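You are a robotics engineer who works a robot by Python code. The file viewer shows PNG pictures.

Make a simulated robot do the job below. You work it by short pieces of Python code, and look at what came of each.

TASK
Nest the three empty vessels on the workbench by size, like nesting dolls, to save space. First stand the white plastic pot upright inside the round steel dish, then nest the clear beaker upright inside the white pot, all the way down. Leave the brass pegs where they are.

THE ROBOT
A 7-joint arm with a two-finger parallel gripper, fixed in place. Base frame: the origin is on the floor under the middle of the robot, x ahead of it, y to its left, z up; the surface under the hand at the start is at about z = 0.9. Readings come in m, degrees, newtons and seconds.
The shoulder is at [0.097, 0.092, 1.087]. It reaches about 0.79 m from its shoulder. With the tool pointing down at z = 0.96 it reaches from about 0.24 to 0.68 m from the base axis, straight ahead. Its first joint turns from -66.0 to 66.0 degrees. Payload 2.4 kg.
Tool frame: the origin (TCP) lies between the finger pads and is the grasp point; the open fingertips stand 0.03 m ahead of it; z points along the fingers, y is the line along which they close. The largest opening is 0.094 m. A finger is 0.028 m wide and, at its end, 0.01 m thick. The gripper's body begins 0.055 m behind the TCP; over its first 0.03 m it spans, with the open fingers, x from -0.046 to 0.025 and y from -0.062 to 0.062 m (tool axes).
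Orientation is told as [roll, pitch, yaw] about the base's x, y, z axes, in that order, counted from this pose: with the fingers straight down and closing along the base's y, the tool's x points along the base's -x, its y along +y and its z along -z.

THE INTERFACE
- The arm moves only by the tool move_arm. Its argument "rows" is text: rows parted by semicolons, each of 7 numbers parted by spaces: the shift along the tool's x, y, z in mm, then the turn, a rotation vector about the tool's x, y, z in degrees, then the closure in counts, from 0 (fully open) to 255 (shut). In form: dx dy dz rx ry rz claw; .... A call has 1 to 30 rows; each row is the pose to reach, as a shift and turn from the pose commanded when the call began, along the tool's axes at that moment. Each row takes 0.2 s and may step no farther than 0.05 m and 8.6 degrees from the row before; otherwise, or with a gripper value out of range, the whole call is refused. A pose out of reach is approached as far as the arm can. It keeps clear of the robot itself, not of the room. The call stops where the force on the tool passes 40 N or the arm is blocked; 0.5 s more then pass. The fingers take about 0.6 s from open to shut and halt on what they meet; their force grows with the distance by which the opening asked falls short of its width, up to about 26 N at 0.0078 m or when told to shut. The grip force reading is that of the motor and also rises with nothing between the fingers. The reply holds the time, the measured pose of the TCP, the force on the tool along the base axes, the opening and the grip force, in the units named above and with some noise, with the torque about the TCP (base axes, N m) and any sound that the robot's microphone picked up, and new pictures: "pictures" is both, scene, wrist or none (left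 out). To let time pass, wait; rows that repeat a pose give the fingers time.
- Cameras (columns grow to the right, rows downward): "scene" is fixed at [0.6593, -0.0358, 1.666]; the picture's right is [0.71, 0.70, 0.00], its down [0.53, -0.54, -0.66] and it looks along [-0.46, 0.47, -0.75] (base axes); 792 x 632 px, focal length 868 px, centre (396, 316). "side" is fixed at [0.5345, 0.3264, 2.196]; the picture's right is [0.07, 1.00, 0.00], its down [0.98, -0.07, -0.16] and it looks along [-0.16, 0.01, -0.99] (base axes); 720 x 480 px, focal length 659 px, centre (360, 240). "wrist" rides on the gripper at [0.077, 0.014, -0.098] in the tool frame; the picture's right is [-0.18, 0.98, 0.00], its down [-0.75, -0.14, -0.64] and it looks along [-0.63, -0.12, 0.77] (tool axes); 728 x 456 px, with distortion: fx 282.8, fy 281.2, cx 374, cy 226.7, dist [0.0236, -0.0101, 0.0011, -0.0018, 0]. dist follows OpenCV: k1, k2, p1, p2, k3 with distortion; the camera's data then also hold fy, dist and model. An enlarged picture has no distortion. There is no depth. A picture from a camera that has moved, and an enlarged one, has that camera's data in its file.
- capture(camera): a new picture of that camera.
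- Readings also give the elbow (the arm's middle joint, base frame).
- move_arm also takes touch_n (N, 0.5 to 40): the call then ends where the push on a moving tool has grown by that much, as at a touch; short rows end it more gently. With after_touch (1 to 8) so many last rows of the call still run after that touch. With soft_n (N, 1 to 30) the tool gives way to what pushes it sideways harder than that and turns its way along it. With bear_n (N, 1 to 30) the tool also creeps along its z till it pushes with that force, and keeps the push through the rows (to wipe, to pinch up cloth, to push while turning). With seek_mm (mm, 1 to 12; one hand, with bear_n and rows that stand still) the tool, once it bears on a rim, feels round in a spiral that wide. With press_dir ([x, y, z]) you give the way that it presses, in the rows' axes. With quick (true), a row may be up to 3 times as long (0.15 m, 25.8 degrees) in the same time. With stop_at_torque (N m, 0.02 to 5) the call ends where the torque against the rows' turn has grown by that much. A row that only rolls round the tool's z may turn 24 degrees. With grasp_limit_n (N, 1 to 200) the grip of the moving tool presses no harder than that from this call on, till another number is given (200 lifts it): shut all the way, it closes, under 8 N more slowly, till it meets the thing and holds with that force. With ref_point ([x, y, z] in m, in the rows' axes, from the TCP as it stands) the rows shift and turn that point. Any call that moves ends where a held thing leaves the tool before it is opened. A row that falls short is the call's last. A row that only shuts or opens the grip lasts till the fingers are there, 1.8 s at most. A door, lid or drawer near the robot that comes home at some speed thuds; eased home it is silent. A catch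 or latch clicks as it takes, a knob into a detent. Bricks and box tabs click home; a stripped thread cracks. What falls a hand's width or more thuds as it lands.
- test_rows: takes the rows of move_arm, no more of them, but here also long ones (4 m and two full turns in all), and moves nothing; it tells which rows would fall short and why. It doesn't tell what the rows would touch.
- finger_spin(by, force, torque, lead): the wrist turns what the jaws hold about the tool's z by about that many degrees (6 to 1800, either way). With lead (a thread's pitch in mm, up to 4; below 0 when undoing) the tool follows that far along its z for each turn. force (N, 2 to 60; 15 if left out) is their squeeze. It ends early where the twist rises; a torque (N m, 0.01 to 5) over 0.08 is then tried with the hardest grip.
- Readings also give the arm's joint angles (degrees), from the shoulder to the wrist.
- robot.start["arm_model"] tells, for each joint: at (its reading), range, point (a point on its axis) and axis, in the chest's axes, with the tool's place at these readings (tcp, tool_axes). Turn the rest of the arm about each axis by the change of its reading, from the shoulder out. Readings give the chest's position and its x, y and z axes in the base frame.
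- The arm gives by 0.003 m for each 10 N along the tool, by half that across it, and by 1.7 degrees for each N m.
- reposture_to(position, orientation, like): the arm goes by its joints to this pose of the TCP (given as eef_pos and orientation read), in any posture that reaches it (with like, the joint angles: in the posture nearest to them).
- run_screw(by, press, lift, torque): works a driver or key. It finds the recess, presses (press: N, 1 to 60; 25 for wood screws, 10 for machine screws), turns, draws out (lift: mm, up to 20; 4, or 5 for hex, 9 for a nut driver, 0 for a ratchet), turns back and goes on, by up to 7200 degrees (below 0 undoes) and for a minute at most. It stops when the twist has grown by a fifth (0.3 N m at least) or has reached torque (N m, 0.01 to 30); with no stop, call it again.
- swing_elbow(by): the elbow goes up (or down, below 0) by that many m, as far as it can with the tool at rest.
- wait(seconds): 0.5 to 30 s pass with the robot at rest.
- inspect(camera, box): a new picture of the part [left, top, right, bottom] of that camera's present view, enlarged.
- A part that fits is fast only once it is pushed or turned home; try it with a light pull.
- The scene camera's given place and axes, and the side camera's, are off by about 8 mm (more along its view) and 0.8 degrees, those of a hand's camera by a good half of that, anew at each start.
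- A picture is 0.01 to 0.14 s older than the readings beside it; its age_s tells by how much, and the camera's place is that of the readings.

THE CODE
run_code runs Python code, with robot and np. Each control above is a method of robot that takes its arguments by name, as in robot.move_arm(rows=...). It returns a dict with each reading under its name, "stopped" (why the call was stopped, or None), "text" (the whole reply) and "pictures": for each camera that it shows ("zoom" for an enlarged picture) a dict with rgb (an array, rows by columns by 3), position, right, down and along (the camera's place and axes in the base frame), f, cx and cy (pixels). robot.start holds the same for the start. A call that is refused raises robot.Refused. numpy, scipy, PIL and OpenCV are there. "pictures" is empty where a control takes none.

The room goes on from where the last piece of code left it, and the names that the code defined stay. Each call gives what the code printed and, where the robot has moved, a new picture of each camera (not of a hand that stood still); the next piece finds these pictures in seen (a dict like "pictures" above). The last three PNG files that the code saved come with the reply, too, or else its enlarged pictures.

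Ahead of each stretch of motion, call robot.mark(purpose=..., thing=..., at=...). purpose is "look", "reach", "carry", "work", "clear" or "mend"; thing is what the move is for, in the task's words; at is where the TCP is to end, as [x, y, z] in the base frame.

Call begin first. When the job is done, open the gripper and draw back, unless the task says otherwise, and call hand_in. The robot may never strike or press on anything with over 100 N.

Request:
begin()

```text
The code runs in /workdir/runs/start0.
t: 0.0
eef_pos: [0.2694, 0.3399, 1.3076]
orientation: [0.0, 0.0, 0.0]
wrist_force: [0.2, -0.5, -0.2]
ft_torque: [0.0, -0.02, 0.0]
finger_gap: 0.0942
grasp_force: 0.0
joint angles: [-43.5, -11.6, 4.9, 69.5, 0.0, 105.7, 55.1]
elbow: [0.1287, 0.1348, 1.409]
chest position: [-0.0006, 0.0011, 1.1203]
chest axes: [[1.0, 0.0, 0.0], [0.0, 1.0, 0.0], [0.0, 0.0, 1.0]]
at 0 s; pictures: scene, wrist, side
```

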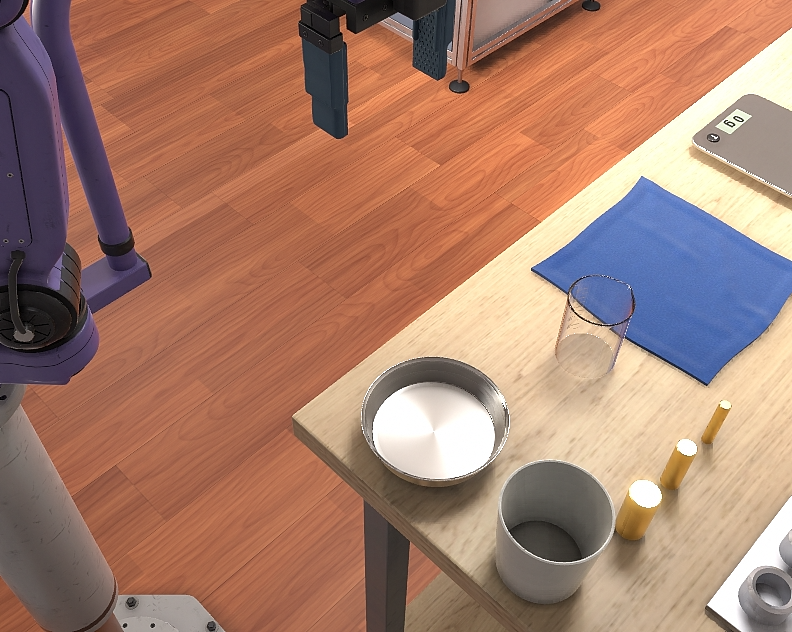

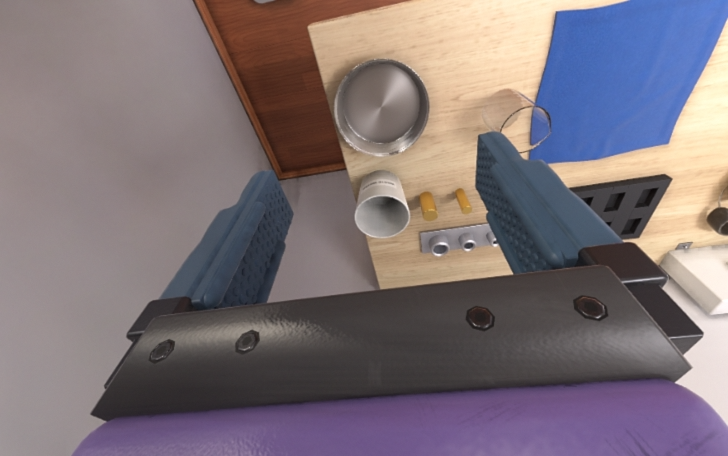

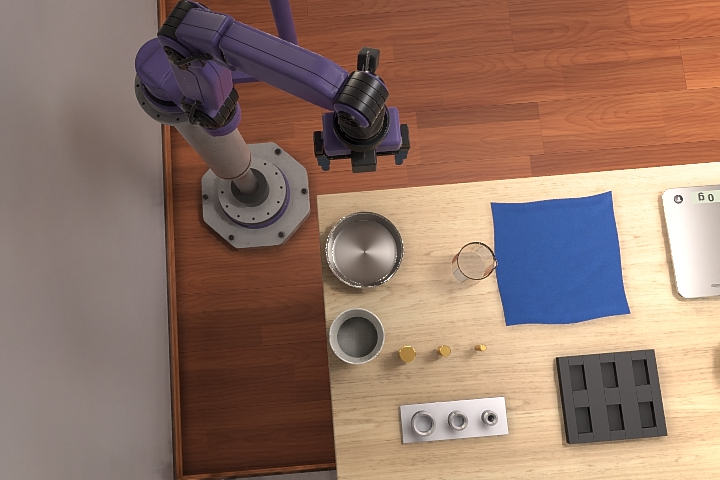

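```python
import json
s=robot.start
print({k:v for k,v in s.items() if k not in('pictures','text')})
for c,p in s['pictures'].items():
    print(c,{k:v for k,v in p.items() if k!='rgb'})
from PIL import Image
Z={}
Z['sc_pot']=robot.inspect(camera='scene',box=[470,440,670,620])['pictures']['zoom']
Z['sc_dish']=robot.inspect(camera='scene',box=[345,340,525,500])['pictures']['zoom']
Z['sc_beak']=robot.inspect(camera='scene',box=[525,260,675,400])['pictures']['zoom']
for k,p in Z.items():
    print(k,p['rgb'].shape,{a:b for a,b in p.items() if a!='rgb'})
    Image.fromarray(p['rgb']).save(k+'.png')
```

```text
{'stopped': None, 't': 0.0, 'eef_pos': [0.2694, 0.3399, 1.3076], 'orientation': [0.0, 0.0, 0.0], 'wrist_force': [0.2, -0.5, -0.2], 'ft_torque': [0.0, -0.02, 0.0], 'finger_gap': 0.0942, 'grasp_force': 0.0, 'joint angles': [-43.5, -11.6, 4.9, 69.5, 0.0, 105.7, 55.1], 'elbow': [0.1287, 0.1348, 1.409], 'chest position': [-0.0006, 0.0011, 1.1203], 'chest axes': [[1.0, 0.0, 0.0], [0.0, 1.0, 0.0], [0.0, 0.0, 1.0]], 'arm_model': {'at': [-43.54, -11.57, 4.86, 69.5, 0.0, 105.65, 55.11], 'range': [[-64.0, 64.0], [-129.0, 129.0], [-84.0, 118.0], [2.0, 147.0], [-164.0, 164.0], [-115.0, 115.0], [-172.0, 172.0]], 'point': [[0.0, 0.0, -0.113], [0.0971, 0.0923, -0.033], [0.0971, 0.0923, 0.0], [0.1263, 0.1342, 0.2879], [0.1696, 0.1963, 0.3366], [0.2703, 0.3406, 0.3859], [0.2703, 0.3406, 0.3229]], 'axis': [[0.0, 0.0, -1.0], [0.0, 0.0, -1.0], [-0.8203, 0.572, 0.0], [-0.8203, 0.572, 0.0], [0.5508, 0.7899, 0.2697], [-0.8203, 0.572, -0.0001], [0.0, -0.0001, -1.0]], 'slides': [False, False, False, False, False, False, False], 'tcp': [0.2703, 0.3406, 0.1879], 'tool_axes': [[-1.0, -0.0001, 0.0], [-0.0001, 1.0, -0.0001], [0.0, -0.0001, -1.0]]}}
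scene {'position': array([ 0.6593, -0.0358,  1.666 ]), 'right': array([0.7136, 0.7006, 0.    ]), 'down': array([ 0.5264, -0.5361, -0.6599]), 'along': array([-0.4623,  0.4709, -0.7513]), 'f': 868.2, 'cx': 396.0, 'cy': 316.0, 'age_s': 0.032}
wrist {'position': array([0.1943, 0.3542, 1.4052]), 'right': array([0.1841, 0.9829, 0.0013]), 'down': array([ 0.7537, -0.1422,  0.6417]), 'along': array([ 0.6309, -0.1172, -0.767 ]), 'f': 282.8, 'cx': 374.0, 'cy': 226.7, 'fy': 281.2, 'dist': array([ 0.0236, -0.0101,  0.0011, -0.0018,  0.    ]), 'model': 'radial', 'age_s': 0.04}
side {'position': array([0.5345, 0.3264, 2.196 ]), 'right': array([0.0732, 0.9973, 0.    ]), 'down': array([ 0.9839, -0.0722, -0.1633]), 'along': array([-0.1628,  0.012 , -0.9866]), 'f': 659.4, 'cx': 360.0, 'cy': 240.0, 'age_s': 0.05}
sc_pot (632, 792, 3) {'position': array([ 0.6593, -0.0358,  1.666 ]), 'right': array([0.7136, 0.7006, 0.    ]), 'down': array([ 0.5264, -0.5361, -0.6599]), 'along': array([-0.4623,  0.4709, -0.7513]), 'f': 3048.4, 'cx': -214.9, 'cy': -435.4, 'age_s': 0.032}
sc_dish (632, 792, 3) {'position': array([ 0.6593, -0.0358,  1.666 ]), 'right': array([0.7136, 0.7006, 0.    ]), 'down': array([ 0.5264, -0.5361, -0.6599]), 'along': array([-0.4623,  0.4709, -0.7513]), 'f': 3429.4, 'cx': 241.9, 'cy': -94.8, 'age_s': 0.032}
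sc_beak (632, 792, 3) {'position': array([ 0.6593, -0.0358,  1.666 ]), 'right': array([0.7136, 0.7006, 0.    ]), 'down': array([ 0.5264, -0.5361, -0.6599]), 'along': array([-0.4623,  0.4709, -0.7513]), 'f': 3919.3, 'cx': -524.9, 'cy': 252.8, 'age_s': 0.032}
at 0 s; pictures: sc_pot.png, sc_dish.png, sc_beak.png
```

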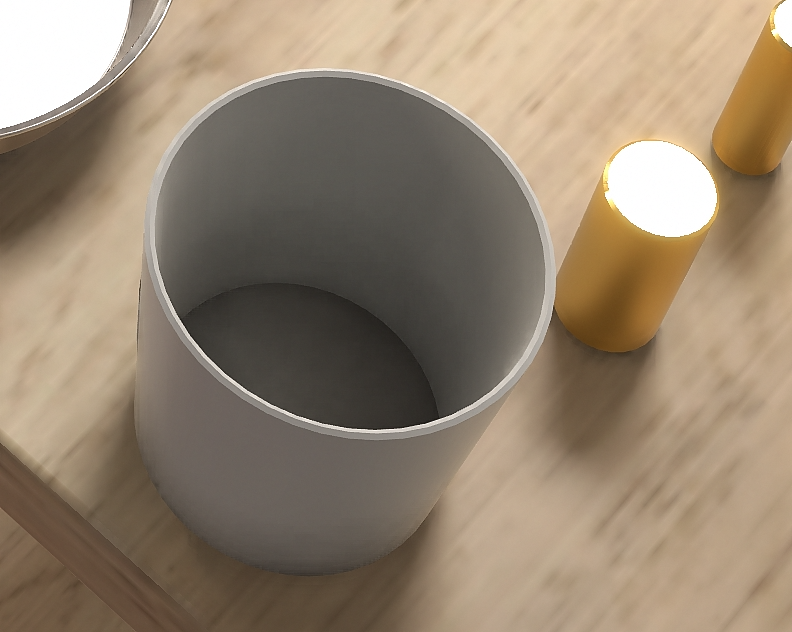

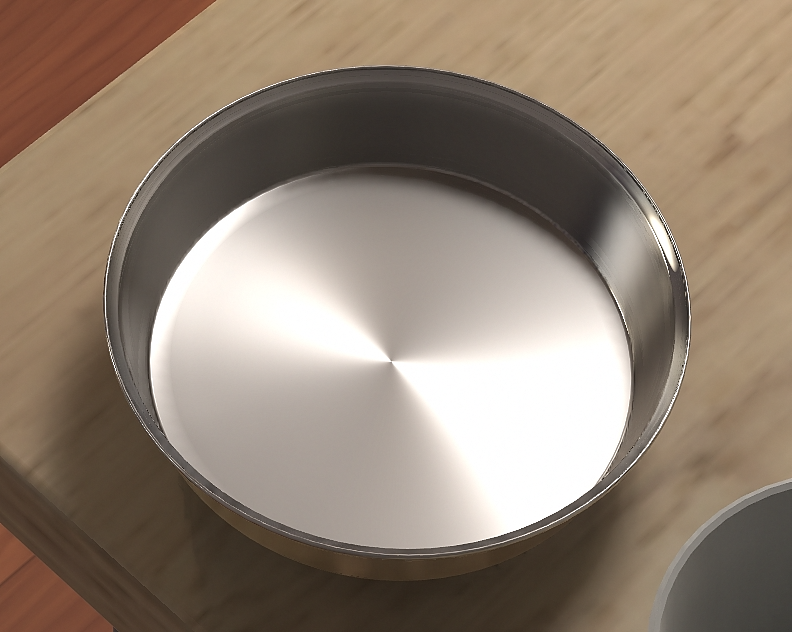

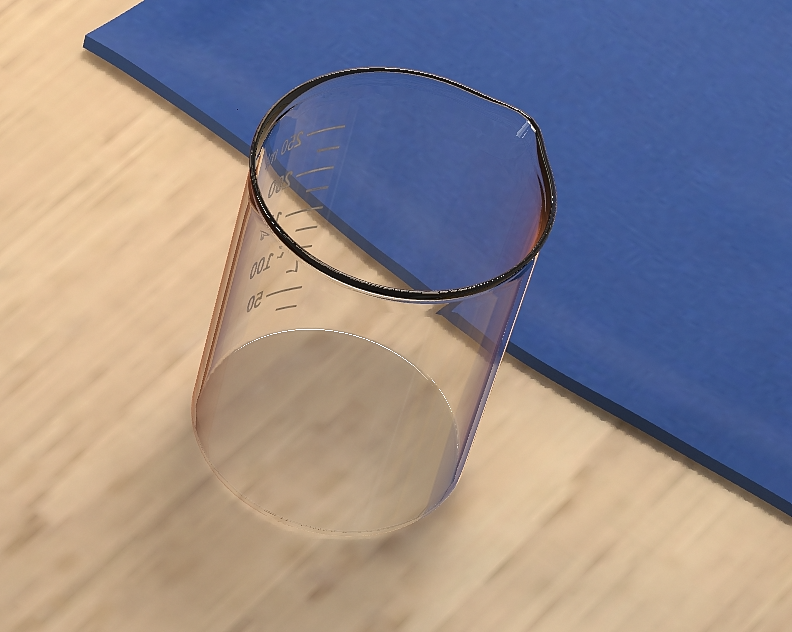

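```python
Z['si_a']=robot.inspect(camera='side',box=[305,195,425,300])['pictures']['zoom']
Z['si_b']=robot.inspect(camera='side',box=[310,295,430,375])['pictures']['zoom']
Z['si_c']=robot.inspect(camera='side',box=[415,222,535,302])['pictures']['zoom']
for k in ['si_a','si_b','si_c']:
    p=Z[k]
    print(k,p['rgb'].shape,{a:b for a,b in p.items() if a!='rgb'})
    Image.fromarray(p['rgb']).save(k+'.png')
```

```text
si_a (480, 720, 3) {'position': array([0.5345, 0.3264, 2.196 ]), 'right': array([0.0732, 0.9973, 0.    ]), 'down': array([ 0.9839, -0.0722, -0.1633]), 'along': array([-0.1628,  0.012 , -0.9866]), 'f': 3014.4, 'cx': 337.1, 'cy': 205.7, 'age_s': 0.05}
si_b (480, 720, 3) {'position': array([0.5345, 0.3264, 2.196 ]), 'right': array([0.0732, 0.9973, 0.    ]), 'down': array([ 0.9839, -0.0722, -0.1633]), 'along': array([-0.1628,  0.012 , -0.9866]), 'f': 3956.4, 'cx': 300.0, 'cy': -330.0, 'age_s': 0.05}
si_c (480, 720, 3) {'position': array([0.5345, 0.3264, 2.196 ]), 'right': array([0.0732, 0.9973, 0.    ]), 'down': array([ 0.9839, -0.0722, -0.1633]), 'along': array([-0.1628,  0.012 , -0.9866]), 'f': 3956.4, 'cx': -330.0, 'cy': 108.0, 'age_s': 0.05}
at 0 s; pictures: si_a.png, si_b.png, si_c.png
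```

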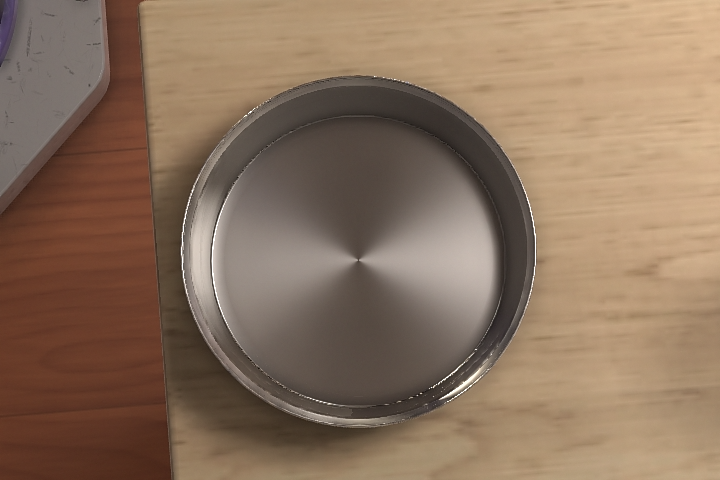

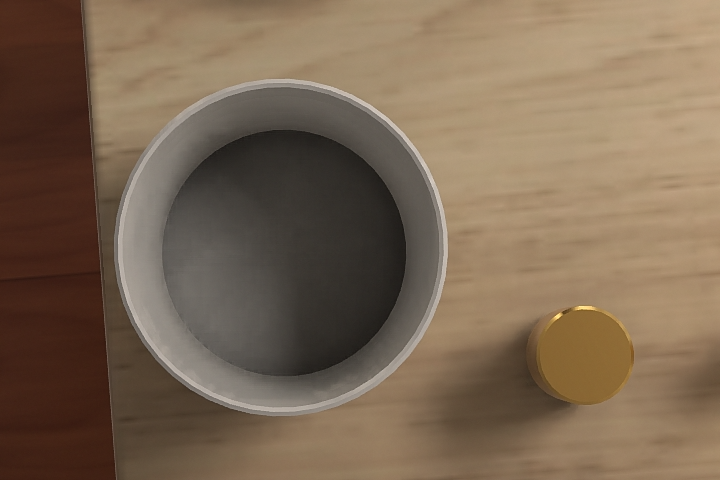

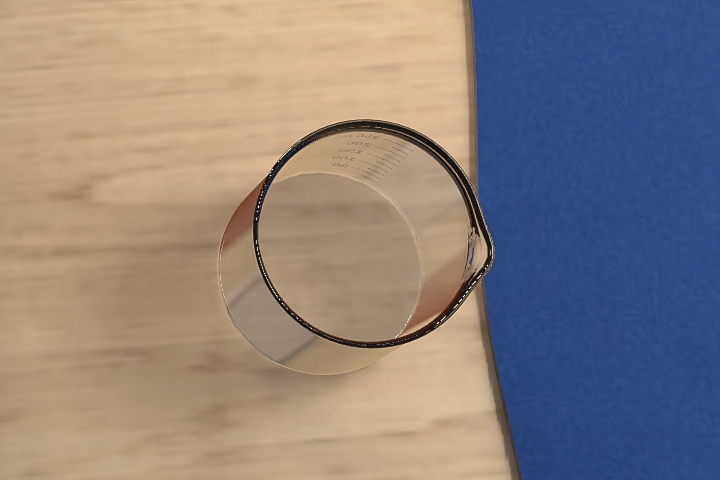

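```python
Z['wr_a']=robot.inspect(camera='wrist',box=[300,50,470,165])['pictures']['zoom']
Z['wr_b']=robot.inspect(camera='wrist',box=[325,160,460,245])['pictures']['zoom']
Z['wr_c']=robot.inspect(camera='wrist',box=[455,78,585,162])['pictures']['zoom']
for k in ['wr_a','wr_b','wr_c']:
    p=Z[k]
    print(k,p['rgb'].shape,{a:b for a,b in p.items() if a!='rgb'})
    Image.fromarray(p['rgb']).save(k+'.png')
```

```text
wr_a (453, 728, 3) {'position': array([0.1943, 0.3542, 1.4052]), 'right': array([0.1841, 0.9829, 0.0013]), 'down': array([ 0.7537, -0.1422,  0.6417]), 'along': array([ 0.6309, -0.1172, -0.767 ]), 'f': 1116.7, 'cx': 320.2, 'cy': 697.6, 'age_s': 0.04}
wr_b (453, 728, 3) {'position': array([0.1943, 0.3542, 1.4052]), 'right': array([0.1841, 0.9829, 0.0013]), 'down': array([ 0.7537, -0.1422,  0.6417]), 'along': array([ 0.6309, -0.1172, -0.767 ]), 'f': 1501.1, 'cx': 265.6, 'cy': 355.8, 'age_s': 0.04}
wr_c (453, 728, 3) {'position': array([0.1943, 0.3542, 1.4052]), 'right': array([0.1841, 0.9829, 0.0013]), 'down': array([ 0.7537, -0.1422,  0.6417]), 'along': array([ 0.6309, -0.1172, -0.767 ]), 'f': 1523.1, 'cx': -418.5, 'cy': 802.0, 'age_s': 0.04}
at 0 s; pictures: wr_a.png, wr_b.png, wr_c.png
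```

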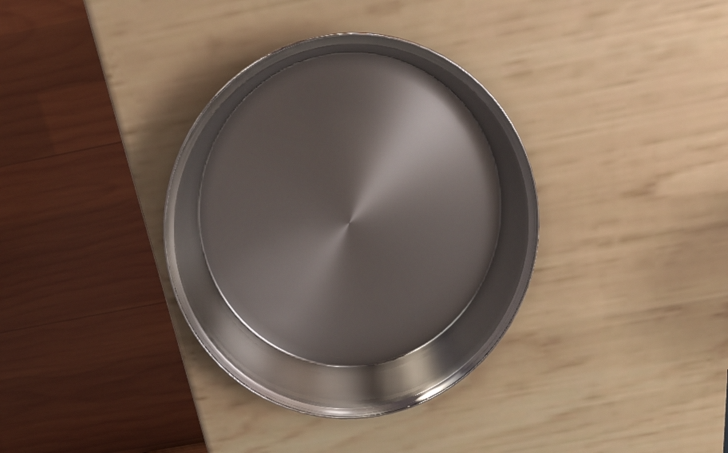

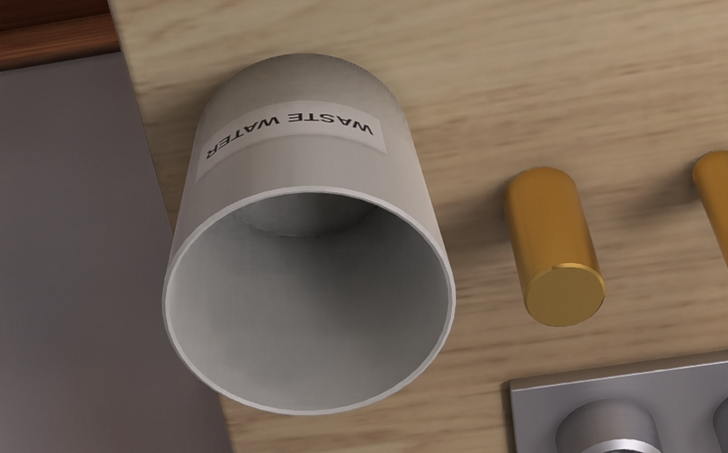

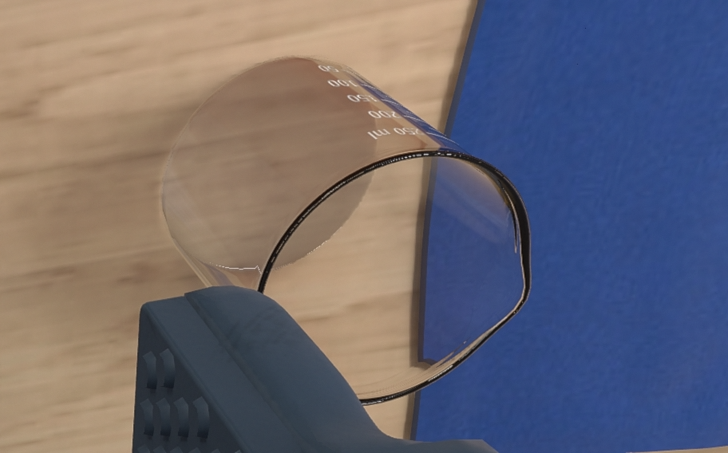

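```python
import cv2
from scipy.optimize import least_squares
from scipy.spatial.transform import Rotation as Rot
def proj(p,X):
    X=np.atleast_2d(X)-p['position']
    x=X@p['right'];y=X@p['down'];z=X@p['along']
    x=x/z;y=y/z
    if 'dist' in p:
        k1,k2,p1,p2,k3=p['dist'];r2=x*x+y*y;k=1+k1*r2+k2*r2**2+k3*r2**3
        x,y=x*k+2*p1*x*y+p2*(r2+2*x*x),y*k+p1*(r2+2*y*y)+2*p2*x*y
    return np.stack([p['f']*x+p['cx'],p.get('fy',p['f'])*y+p['cy']],1)
def ray(p,uv):
    uv=np.atleast_2d(np.array(uv,float))
    if 'dist' in p:
        K=np.array([[p['f'],0,p['cx']],[0,p.get('fy',p['f']),p['cy']],[0,0,1]])
        n=cv2.undistortPoints(uv[:,None,:],K,np.array(p['dist']))[:,0]
    else:
        n=np.stack([(uv[:,0]-p['cx'])/p['f'],(uv[:,1]-p['cy'])/p.get('fy',p['f'])],1)
    d=n[:,:1]*p['right']+n[:,1:]*p['down']+p['along']
    return d/np.linalg.norm(d,axis=1)[:,None]
def onz(p,uv,z):
    d=ray(p,uv);t=(z-p['position'][2])/d[:,2]
    return p['position']+d*t[:,None]
def tri(obs):
    A=np.zeros((3,3));b=np.zeros(3)
    for p,uv in obs:
        d=ray(p,uv)[0];M=np.eye(3)-np.outer(d,d);A+=M;b+=M@p['position']
    X=np.linalg.solve(A,b)
    return X,[float(np.linalg.norm(np.cross(X-p['position'],ray(p,uv)[0]))) for p,uv in obs]
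def fitc(P):
    A=np.c_[2*P[:,0],2*P[:,1],np.ones(len(P))];s=np.linalg.lstsq(A,(P[:,:2]**2).sum(1),rcond=None)[0]
    r=np.sqrt(s[2]+s[0]**2+s[1]**2);return s[0],s[1],r,np.std(np.hypot(P[:,0]-s[0],P[:,1]-s[1])-r)
np.set_printoptions(precision=4,suppress=True)
print('dish ctr',tri([(Z['sc_dish'],(392,361)),(Z['si_a'],(358,260)),(Z['wr_a'],(350,222))]))
print('peg top',tri([(Z['sc_pot'],(661,188)),(Z['si_b'],(585,355)),(Z['wr_b'],(565,295))]))
S=s['pictures']
print('corner',tri([(S['scene'],(293,416)),(Z['si_a'],(139,1)),(S['wrist'],(308,24))]))
print('cloth',tri([(Z['sc_beak'],(85,36)),(S['side'],(491,202.5)),(S['wrist'],(556,11))]))
pot_rim={'sc_pot':[(325,69),(145,232),(556,280),(380,439),(200,113),(480,130),(500,399),(220,378)],
 'si_b':[(281,79),(114,247),(448,247),(281,415.5)],
 'wr_b':[(312,186),(163,303),(456,295),(305,415)]}
for z in (0.98,1.0,1.01,1.02,1.03,1.04):
    print(z,[np.array(fitc(onz(Z[k],v,z))) for k,v in pot_rim.items()])
```

```text
dish ctr (array([0.3429, 0.3446, 0.9228]), [0.003252157591373486, 0.007056864951222697, 0.005205005814972128])
peg top (array([0.5457, 0.4065, 0.9693]), [0.003965979922897229, 0.0074580403210661415, 0.005790415284193373])
corner (array([0.2191, 0.26  , 0.9126]), [0.0023617568943088557, 0.007220375945046265, 0.0055880786835622925])
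cloth (array([0.2634, 0.603 , 0.9139]), [0.0038969952778865964, 0.005457592331137963, 0.00561589793768481])
0.98 [array([0.4972, 0.3311, 0.0511, 0.0005]), array([0.5106, 0.3224, 0.0507, 0.0001]), array([0.5247, 0.3089, 0.0523, 0.0002])]
1.0 [array([0.5019, 0.3204, 0.0496, 0.0004]), array([0.511 , 0.3225, 0.0499, 0.0001]), array([0.5092, 0.311 , 0.0499, 0.0002])]
1.01 [array([0.5043, 0.315 , 0.0488, 0.0004]), array([0.5112, 0.3225, 0.0495, 0.0001]), array([0.5014, 0.3121, 0.0486, 0.0002])]
1.02 [array([0.5066, 0.3097, 0.0481, 0.0004]), array([0.5114, 0.3226, 0.0491, 0.0001]), array([0.4936, 0.3131, 0.0474, 0.0002])]
1.03 [array([0.509 , 0.3043, 0.0473, 0.0004]), array([0.5116, 0.3226, 0.0486, 0.0001]), array([0.4859, 0.3142, 0.0462, 0.0002])]
1.04 [array([0.5114, 0.299 , 0.0466, 0.0004]), array([0.5117, 0.3226, 0.0482, 0.0001]), array([0.4781, 0.3153, 0.045 , 0.0002])]
at 0 s; pictures: none, as the robot has not moved
```

```python
Z['sc_f']=robot.inspect(camera='scene',box=[285,0,473,150])['pictures']['zoom']
Z['si_f']=robot.inspect(camera='side',box=[300,100,420,180])['pictures']['zoom']
Z['wr_f']=robot.inspect(camera='wrist',box=[200,100,560,325])['pictures']['zoom']
for k in ['sc_f','si_f','wr_f']:
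    p=Z[k]
    im=p['rgb'].copy()
    T=np.array(s['eef_pos'])
    pts=[T+[dx,sy*dy,-0.03] for dx in(-.014,.014) for dy in(.0471,.0571) for sy in(-1,1)]
    for u in proj(p,np.array(pts)): cv2.circle(im,(int(round(u[0])),int(round(u[1]))),2,(0,255,0),-1)
    Image.fromarray(im).save(k+'.png')
    print(k,np.c_[np.array(pts)-T,proj(p,np.array(pts))])
```

```text
sc_f [[ -0.014   -0.0471  -0.03   132.5802 566.1025]
 [ -0.014    0.0471  -0.03   510.7297 343.6087]
 [ -0.014   -0.0571  -0.03    89.3032 591.5656]
 [ -0.014    0.0571  -0.03   547.9862 321.6879]
 [  0.014   -0.0471  -0.03   243.3989 637.0413]
 [  0.014    0.0471  -0.03   621.517  405.4803]
 [  0.014   -0.0571  -0.03   200.0595 663.5825]
 [  0.014    0.0571  -0.03   658.7146 382.7004]]
si_f [[ -0.014   -0.0471  -0.03   135.6286 331.6611]
 [ -0.014    0.0471  -0.03   526.2162 304.007 ]
 [ -0.014   -0.0571  -0.03    94.1104 334.6006]
 [ -0.014    0.0571  -0.03   567.6255 301.0752]
 [  0.014   -0.0471  -0.03   143.1149 444.3612]
 [  0.014    0.0471  -0.03   535.5723 416.4397]
 [  0.014   -0.0571  -0.03   101.3977 447.3292]
 [  0.014    0.0571  -0.03   577.1795 413.4795]]
wr_f [[ -0.014   -0.0471  -0.03   155.8725 148.0282]
 [ -0.014    0.0471  -0.03   536.6724  81.6535]
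 [ -0.014   -0.0571  -0.03   118.8576 154.48  ]
 [ -0.014    0.0571  -0.03   580.8541  73.9525]
 [  0.014   -0.0471  -0.03   195.4048 234.1673]
 [  0.014    0.0471  -0.03   534.3348 181.9269]
 [  0.014   -0.0571  -0.03   162.1297 239.2961]
 [  0.014    0.0571  -0.03   573.2623 175.9269]]
at 0 s; pictures: sc_f.png, si_f.png, wr_f.png
```

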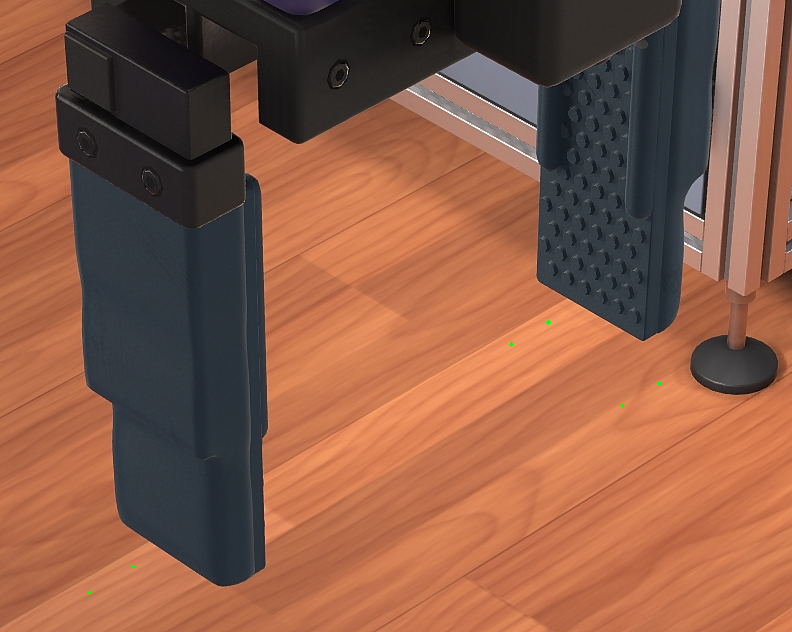

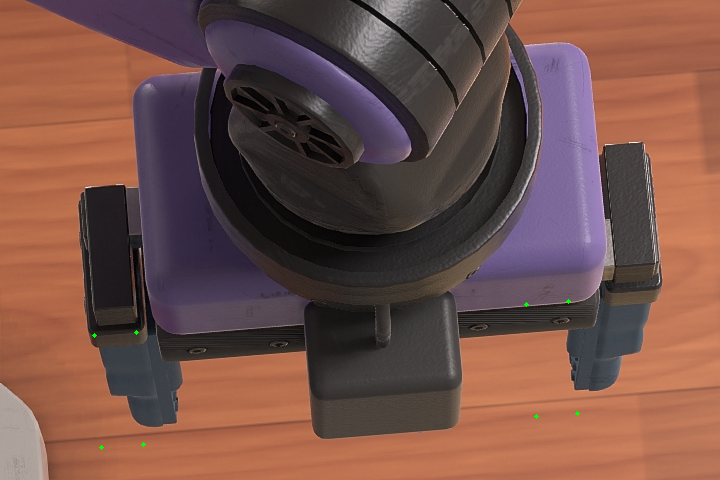

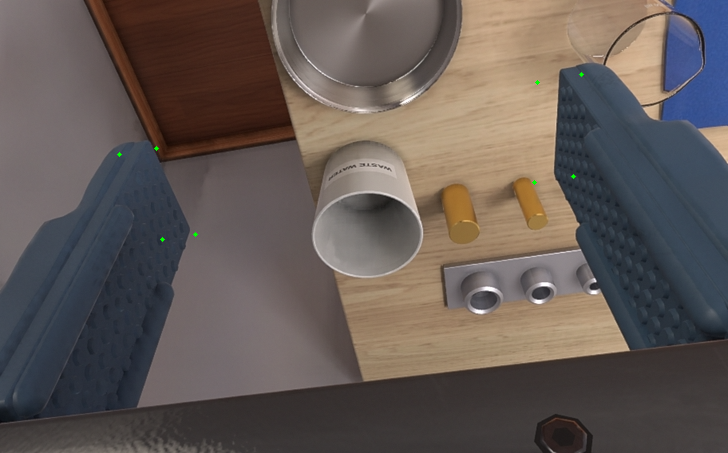

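```python
Z['sc_g']=robot.inspect(camera='scene',box=[600,360,792,513])['pictures']['zoom']
Z['sc_h']=robot.inspect(camera='scene',box=[620,70,792,207])['pictures']['zoom']
Z['sc_i']=robot.inspect(camera='scene',box=[250,370,382,475])['pictures']['zoom']
for k in ['sc_g','sc_h','sc_i']:
    Image.fromarray(Z[k]['rgb']).save(k+'.png')
```

```text
at 0 s; pictures: sc_g.png, sc_h.png, sc_i.png
```

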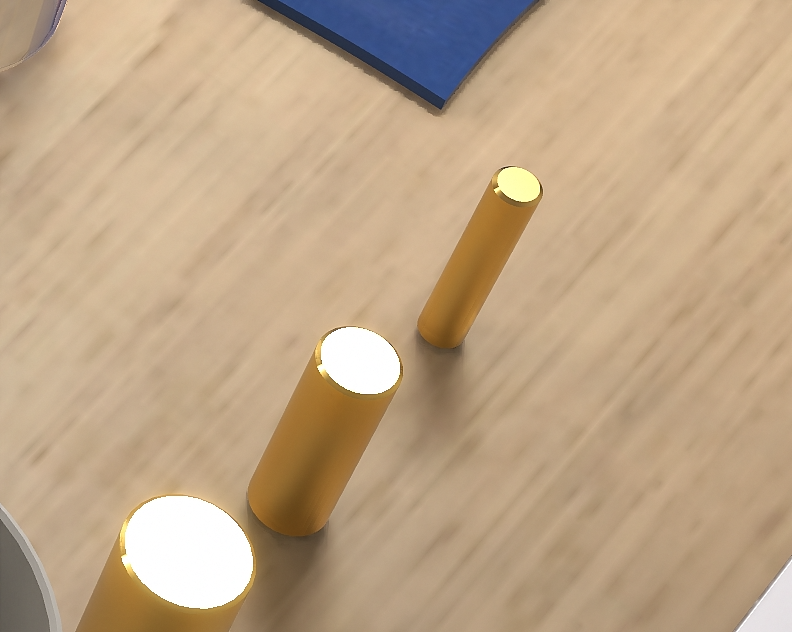

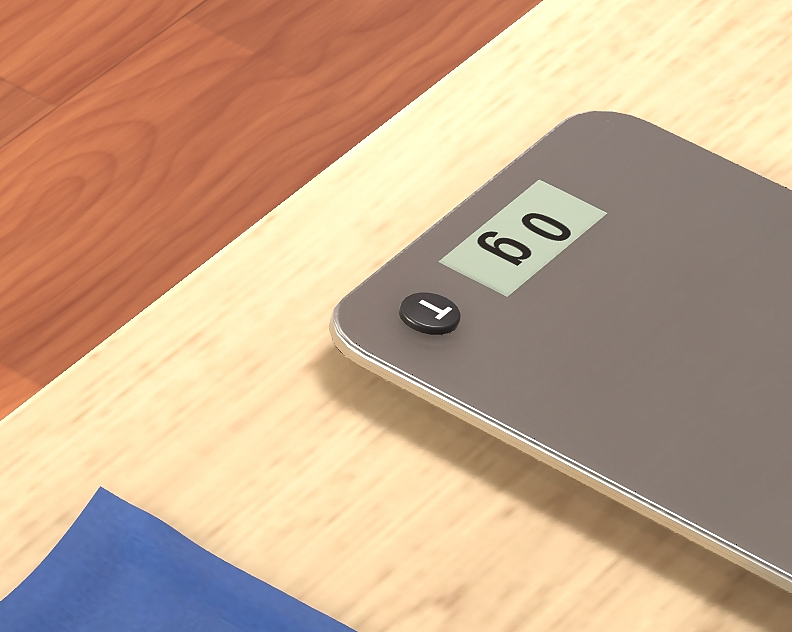

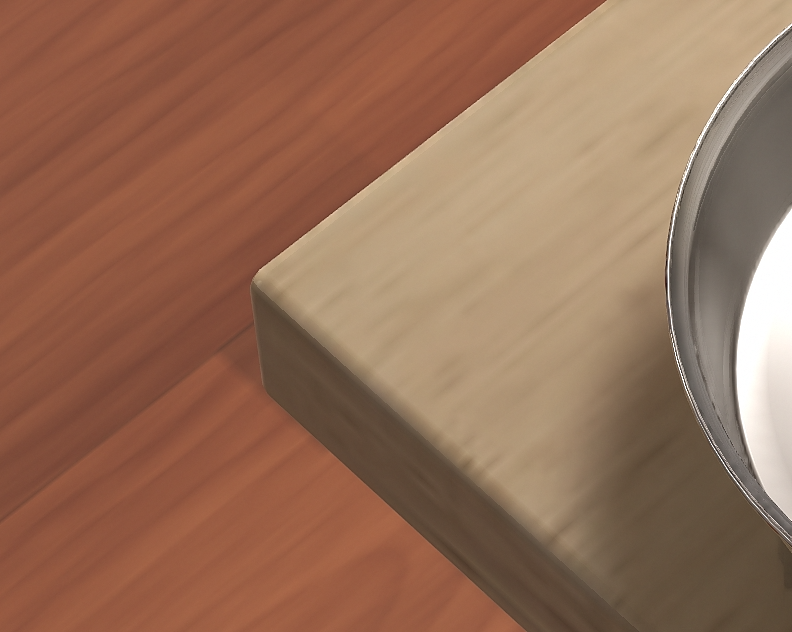

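```python
Z['si_g']=robot.inspect(camera='side',box=[395,300,515,380])['pictures']['zoom']
Z['si_h']=robot.inspect(camera='side',box=[595,165,715,245])['pictures']['zoom']
Z['si_i']=robot.inspect(camera='side',box=[305,150,505,283])['pictures']['zoom']
for k in ['si_g','si_h','si_i']:
    Image.fromarray(Z[k]['rgb']).save(k+'.png')
```

```text
at 0 s; pictures: si_g.png, si_h.png, si_i.png
```

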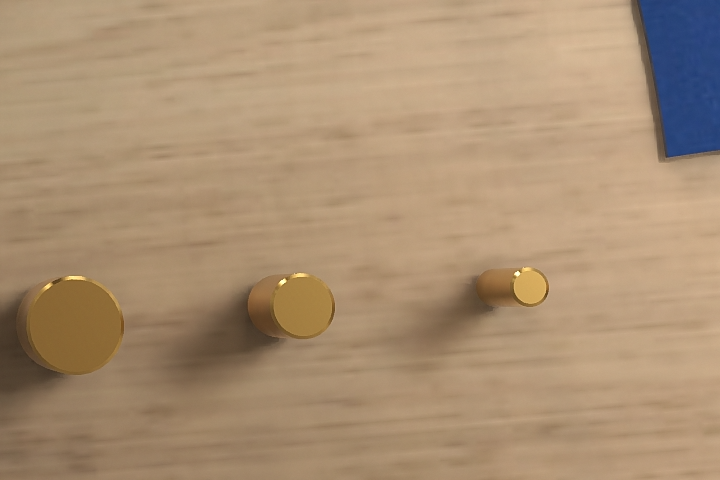

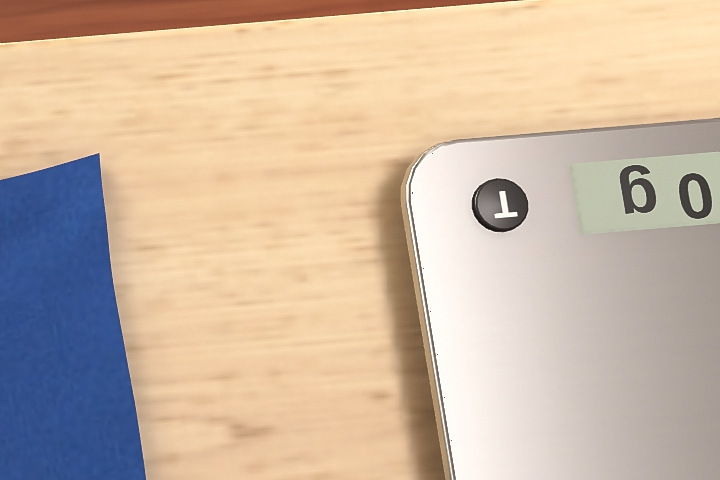

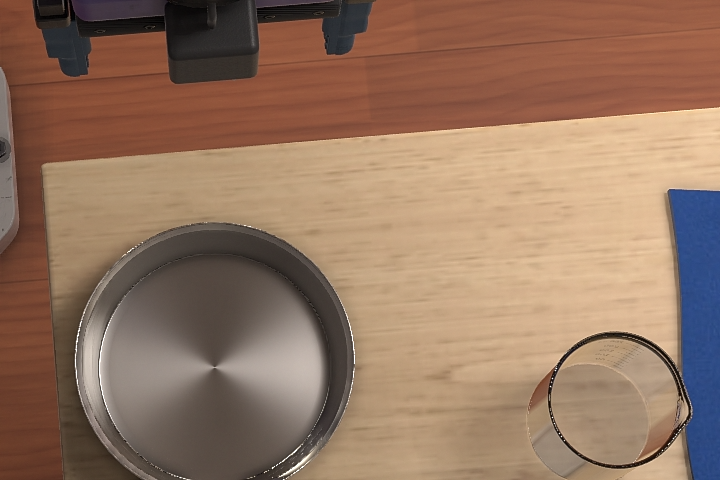

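```python
Z['wr_g']=robot.inspect(camera='wrist',box=[390,180,520,262])['pictures']['zoom']
Z['wr_h']=robot.inspect(camera='wrist',box=[500,0,630,82])['pictures']['zoom']
Z['wr_i']=robot.inspect(camera='wrist',box=[260,0,390,82])['pictures']['zoom']
for k in ['wr_g','wr_h','wr_i']:
    Image.fromarray(Z[k]['rgb']).save(k+'.png')
```

```text
at 0 s; pictures: wr_g.png, wr_h.png, wr_i.png
```

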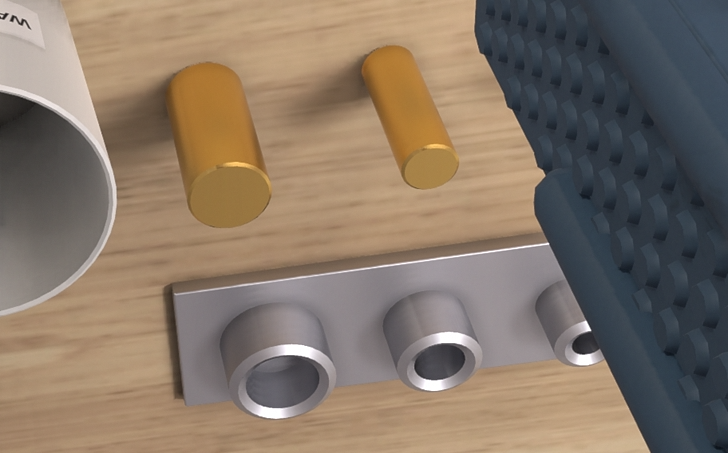

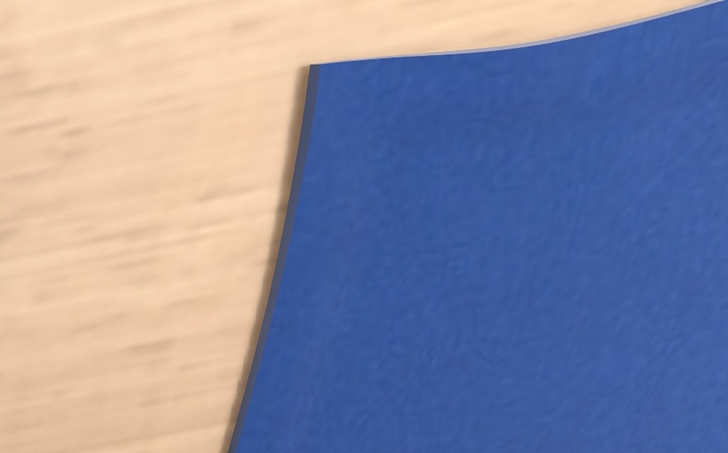

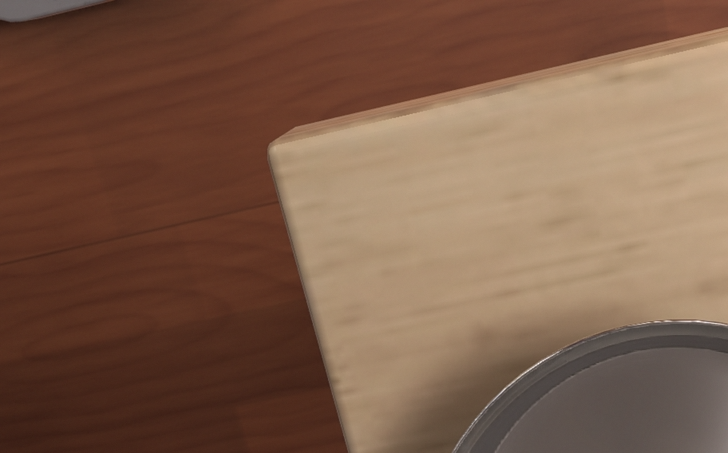

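```python
CAM={'sc':0,'si':1,'wr':2}
def corr(p,c):
    A=np.stack([p['right'],p['down'],p['along']],1)
    U,_,Vt=np.linalg.svd(A);A=U@Vt
    q=dict(p);q['position']=p['position']+A@c[:3]
    B=A@Rot.from_rotvec(c[3:]).as_matrix()
    q['right'],q['down'],q['along']=B.T
    return q
LM={'dish':[('sc_dish',(392,361)),('si_a',(358,260)),('wr_a',(350,222))],
'peg1':[('sc_g',(189.5,551.5)),('si_g',(75.5,325.5)),('wr_g',(229.5,196))],
'peg2':[('sc_g',(360.5,360)),('si_g',(303,305.5)),('wr_g',(430.5,168))],
'peg3':[('sc_g',(518.5,184.5)),('si_g',(530,286.5))],
'corner':[('sc_i',(253,277)),('si_i',(42.5,163.5)),('wr_i',(269,146))],
'cl1':[('sc_beak',(85,36)),('si_i',(669,188.5)),('wr_h',(320,64.5))],
'cl2':[('sc_g',(444.5,99)),('si_g',(667,157))],
'cl3':[('sc_h',(100.5,487)),('si_h',(99,153))],
'T':[('sc_h',(443,313)),('si_h',(506,215))],
'd1':[('sc_h',(439,262)),('si_h',(573,164))],
'd2':[('sc_h',(507,296)),('si_h',(583,234))],
}
T0=np.array(s['eef_pos'])
R0=np.diag([-1.,1,-1])
# (picture, uv, sign along tool x, sign along tool y, tcp, R, gap)
FT=[('sc_f',(538,279),1,1),('sc_f',(643,341),-1,1),('sc_f',(265,568),-1,-1),
('si_f',(176,423),-1,-1),('si_f',(575,389),-1,1),
('wr_f',(150,143),1,-1),('wr_f',(189,232),-1,-1),('wr_f',(560,70),1,1),('wr_f',(555,173),-1,1)]
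FT=[f+(T0,R0,0.0942) for f in FT]
def bundle():
    names=list(LM)
    X0=np.array([tri([(Z[k],uv) for k,uv in LM[n]])[0] for n in names])
    def res(v):
        C=v[:18].reshape(3,6);g=v[18:21];X=v[21:].reshape(-1,3);r=[]
        for i,sc in enumerate((1,1,.55)):
            r+=list(C[i,:3]/(np.array([.005,.005,.008])*sc))+list(C[i,3:]/np.radians(.5*sc))
        r+=[(g[0]-.014)/.001,(g[1]-.001)/.001,(g[2]-.03)/.0007]
        for n,x in zip(names,X):
            for k,uv in LM[n]:
                r+=list((proj(corr(Z[k],C[CAM[k[:2]]]),x)[0]-uv)/(3 if n=='corner' else 1.))
        for k,uv,sx,sy,T,R,gap in FT:
            r+=list((proj(corr(Z[k],C[CAM[k[:2]]]),T+R@[sx*g[0],sy*(gap/2+g[1]),g[2]])[0]-uv)/2.)
        D=dict(zip(names,X))
        r+=[(D['cl1'][2]-D['cl2'][2])/.001,(D['cl1'][2]-D['cl3'][2])/.001,(D['cl1'][2]-.003-D['corner'][2])/.002]
        return np.array(r)
    o=least_squares(res,np.r_[np.zeros(18),.014,.001,.03,X0.ravel()],x_scale=.001)
    sd=np.sqrt(np.diag(np.linalg.inv(o.jac.T@o.jac)))
    C=o.x[:18].reshape(3,6)
    print('cost',o.cost,len(o.fun));print(C[:,:3]*1000,np.degrees(C[:,3:]),o.x[18:21])
    for n,x,e in zip(names,o.x[21:].reshape(-1,3),sd[21:].reshape(-1,3)):print(n,x,e)
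    print(np.round(o.fun,1))
    return C
C=bundle()
def cz(k): return corr(Z[k],C[CAM[k[:2]]])
for z in (0.99,1.0,1.01,1.02):
    print(z,[np.array(fitc(onz(cz(k),v,z))) for k,v in pot_rim.items()])
```

```text
cost 14.45176106142241 96
[[-9.0066  4.0375 -7.462 ]
 [-3.9647  8.2668  4.0411]
 [-1.7757 -0.1319  8.0944]] [[-0.7653  0.5306 -0.4549]
 [ 0.2193 -0.3616  0.7056]
 [-0.2592  0.0632 -0.1742]] [0.0134 0.0007 0.0298]
dish [0.3489 0.3367 0.9117] [0.0012 0.001  0.0029]
peg1 [0.5528 0.3984 0.9628] [0.002  0.0012 0.0026]
peg2 [0.5528 0.4682 0.963 ] [0.0021 0.0015 0.0026]
peg3 [0.5529 0.538  0.9625] [0.0021 0.0018 0.0027]
corner [0.2244 0.2507 0.9002] [0.0013 0.0012 0.003 ]
cl1 [0.2699 0.5964 0.9048] [0.0012 0.0022 0.0032]
cl2 [0.516  0.5968 0.9044] [0.002  0.0023 0.0031]
cl3 [0.2669 0.8387 0.9044] [0.0016 0.0038 0.0034]
T [0.3023 0.9619 0.92  ] [0.0019 0.0047 0.0037]
d1 [0.2863 0.9886 0.9158] [0.0019 0.005  0.0038]
d2 [0.3101 0.9875 0.9167] [0.0019 0.0049 0.0037]
[-1.8  0.8 -0.9 -1.5  1.1 -0.9 -0.8  1.7  0.5  0.4 -0.7  1.4 -0.6 -0.
  1.8 -0.9  0.2 -0.6 -0.6 -0.3 -0.3  0.1  0.3  0.2 -0.8 -0.   0.4 -0.1
  0.1  0.1 -0.1  0.1  0.1 -0.1 -0.2 -0.   0.4  0.  -0.1 -0.3 -0.1  0.1
  0.3 -0.1 -0.3 -0.2 -0.1 -0.   0.3  0.   0.5  0.6 -0.1 -0.1 -0.2  0.4
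 -0.1 -0.3 -0.3 -0.2 -0.3 -0.   0.3 -0.  -0.   0.   0.   0.2  0.1 -0.1
 -0.2  0.   0.  -0.  -0.  -0.2  0.4  0.2 -0.7 -0.1  0.2 -0.2  0.1 -0.1
  0.4 -0.4 -0.6  0.4 -1.2  0.2  0.6 -0.2  0.7  0.4  0.4  0.8]
0.99 [array([0.5111, 0.313 , 0.0502, 0.0003]), array([0.5126, 0.3087, 0.0501, 0.0001]), array([0.5198, 0.308 , 0.0506, 0.0002])]
1.0 [array([0.5132, 0.3077, 0.0494, 0.0003]), array([0.5128, 0.3088, 0.0497, 0.0001]), array([0.5119, 0.309 , 0.0494, 0.0001])]
1.01 [array([0.5154, 0.3024, 0.0487, 0.0003]), array([0.5131, 0.3089, 0.0493, 0.0001]), array([0.5041, 0.3101, 0.0481, 0.0001])]
1.02 [array([0.5176, 0.297 , 0.048 , 0.0003]), array([0.5133, 0.309 , 0.0488, 0.0001]), array([0.4962, 0.3112, 0.0469, 0.0001])]
at 0 s; pictures: none, as the robot has not moved
```

```python
def circ3(obs,z0,get=None):
    get=get or cz
    P=np.vstack([onz(get(k),v,z0) for k,v in obs.items()]);c=fitc(P)
    def res(v):
        return np.concatenate([np.hypot(*(onz(get(k),u,v[2])[:,:2]-v[:2]).T)-v[3] for k,u in obs.items()])
    o=least_squares(res,[c[0],c[1],z0,c[2]],x_scale=.001);return o.x,np.std(o.fun)
OB={'pot_rim':(pot_rim,1.0),
'pot_rim_in':({'sc_pot':[(325,77),(155,232),(546,280),(380,430)],'si_b':[(281,87),(123,247),(439,247),(281,407)],'wr_b':[(312,192),(171,303),(448,295),(305,409)]},1.0),
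'pot_floor':({'sc_pot':[(185,316),(230,290),(280,283),(350,299),(410,351),(439,412)],'si_b':[(284,130),(162,253),(406,253),(284,376)],'wr_b':[(238,218),(295,237),(370,208)]},.905),
'pot_base':({'sc_pot':[(160,494),(230,558),(310,576),(390,555),(430,515)],'wr_b':[(305,53),(240,72),(370,74)]},.9),
'dish_rim':({'sc_dish':[(385,66),(104,300),(691,320),(400,558)],'si_a':[(358,75),(181,252),(537,252),(358,428)],'wr_a':[(352,32),(164,226),(539,222),(350,419)]},.95),
'dish_floor':({'sc_dish':[(385,165),(150,360),(634,375),(240,205),(550,221)],'si_a':[(358,115),(212,260),(504,260),(358,405)],'wr_a':[(352,52),(199,215),(501,205),(350,366)]},.91),
'bk_rim':({'sc_beak':[(380,67),(248,165),(430,302),(300,87),(300,257),(520,273)],'si_c':[(365,119),(253,235),(370,349),(285,154),(287,316),(440,146)],'wr_c':[(258,288),(430,149),(330,186),(380,403)]},.99),
'bk_floor':({'sc_beak':[(310,329),(230,351),(400,357),(450,412)],'si_c':[(320,173),(421,270),(390,200)]},.905),
'bk_base':({'sc_beak':[(192,420),(345,540),(240,503),(430,516)],'si_c':[(218,270),(325,375),(250,347)],'wr_c':[(160,195),(295,55),(205,100)]},.9),
}
M={}
for n,(o,z0) in OB.items():
    M[n],e=circ3(o,z0);print(n,M[n],round(e,4))
def drawc(im,p,c,col=(0,255,0)):
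    a=np.linspace(0,2*np.pi,72,endpoint=False)
    for u in proj(p,np.c_[c[0]+c[3]*np.cos(a),c[1]+c[3]*np.sin(a),np.full(72,c[2])]):
        if np.all(np.abs(u)<5000):cv2.circle(im,(int(round(u[0])),int(round(u[1]))),1,col,-1)
for k in ['sc_pot','sc_dish','sc_beak']:
    im=Z[k]['rgb'].copy()
    for n in M:drawc(im,cz(k),M[n])
    Image.fromarray(im).save('o_'+k+'.png')
print('spout',tri([(cz('sc_beak'),(535,118)),(cz('si_c'),(494,255)),(cz('wr_c'),(527,300))]))
```

```text
pot_rim [0.5129 0.3087 0.9984 0.0496] 0.0003
pot_rim_in [0.5128 0.3088 0.9983 0.0472] 0.0002
pot_floor [0.5123 0.3082 0.903  0.0392] 0.0005
pot_base [0.5129 0.3081 0.8991 0.0418] 0.0002
dish_rim [0.3491 0.3368 0.941  0.0747] 0.0002
dish_floor [0.3488 0.3366 0.9122 0.0629] 0.0002
bk_rim [0.3957 0.5385 0.9923 0.0356] 0.0003
bk_floor [0.3943 0.5389 0.8978 0.0323] 0.0002
bk_base [0.3954 0.5382 0.8989 0.0341] 0.0002
spout (array([0.406 , 0.5753, 0.994 ]), [0.0004818083209535112, 0.00047660040968698517, 8.291457990395157e-05])
at 0 s; pictures: o_sc_pot.png, o_sc_dish.png, o_sc_beak.png
```

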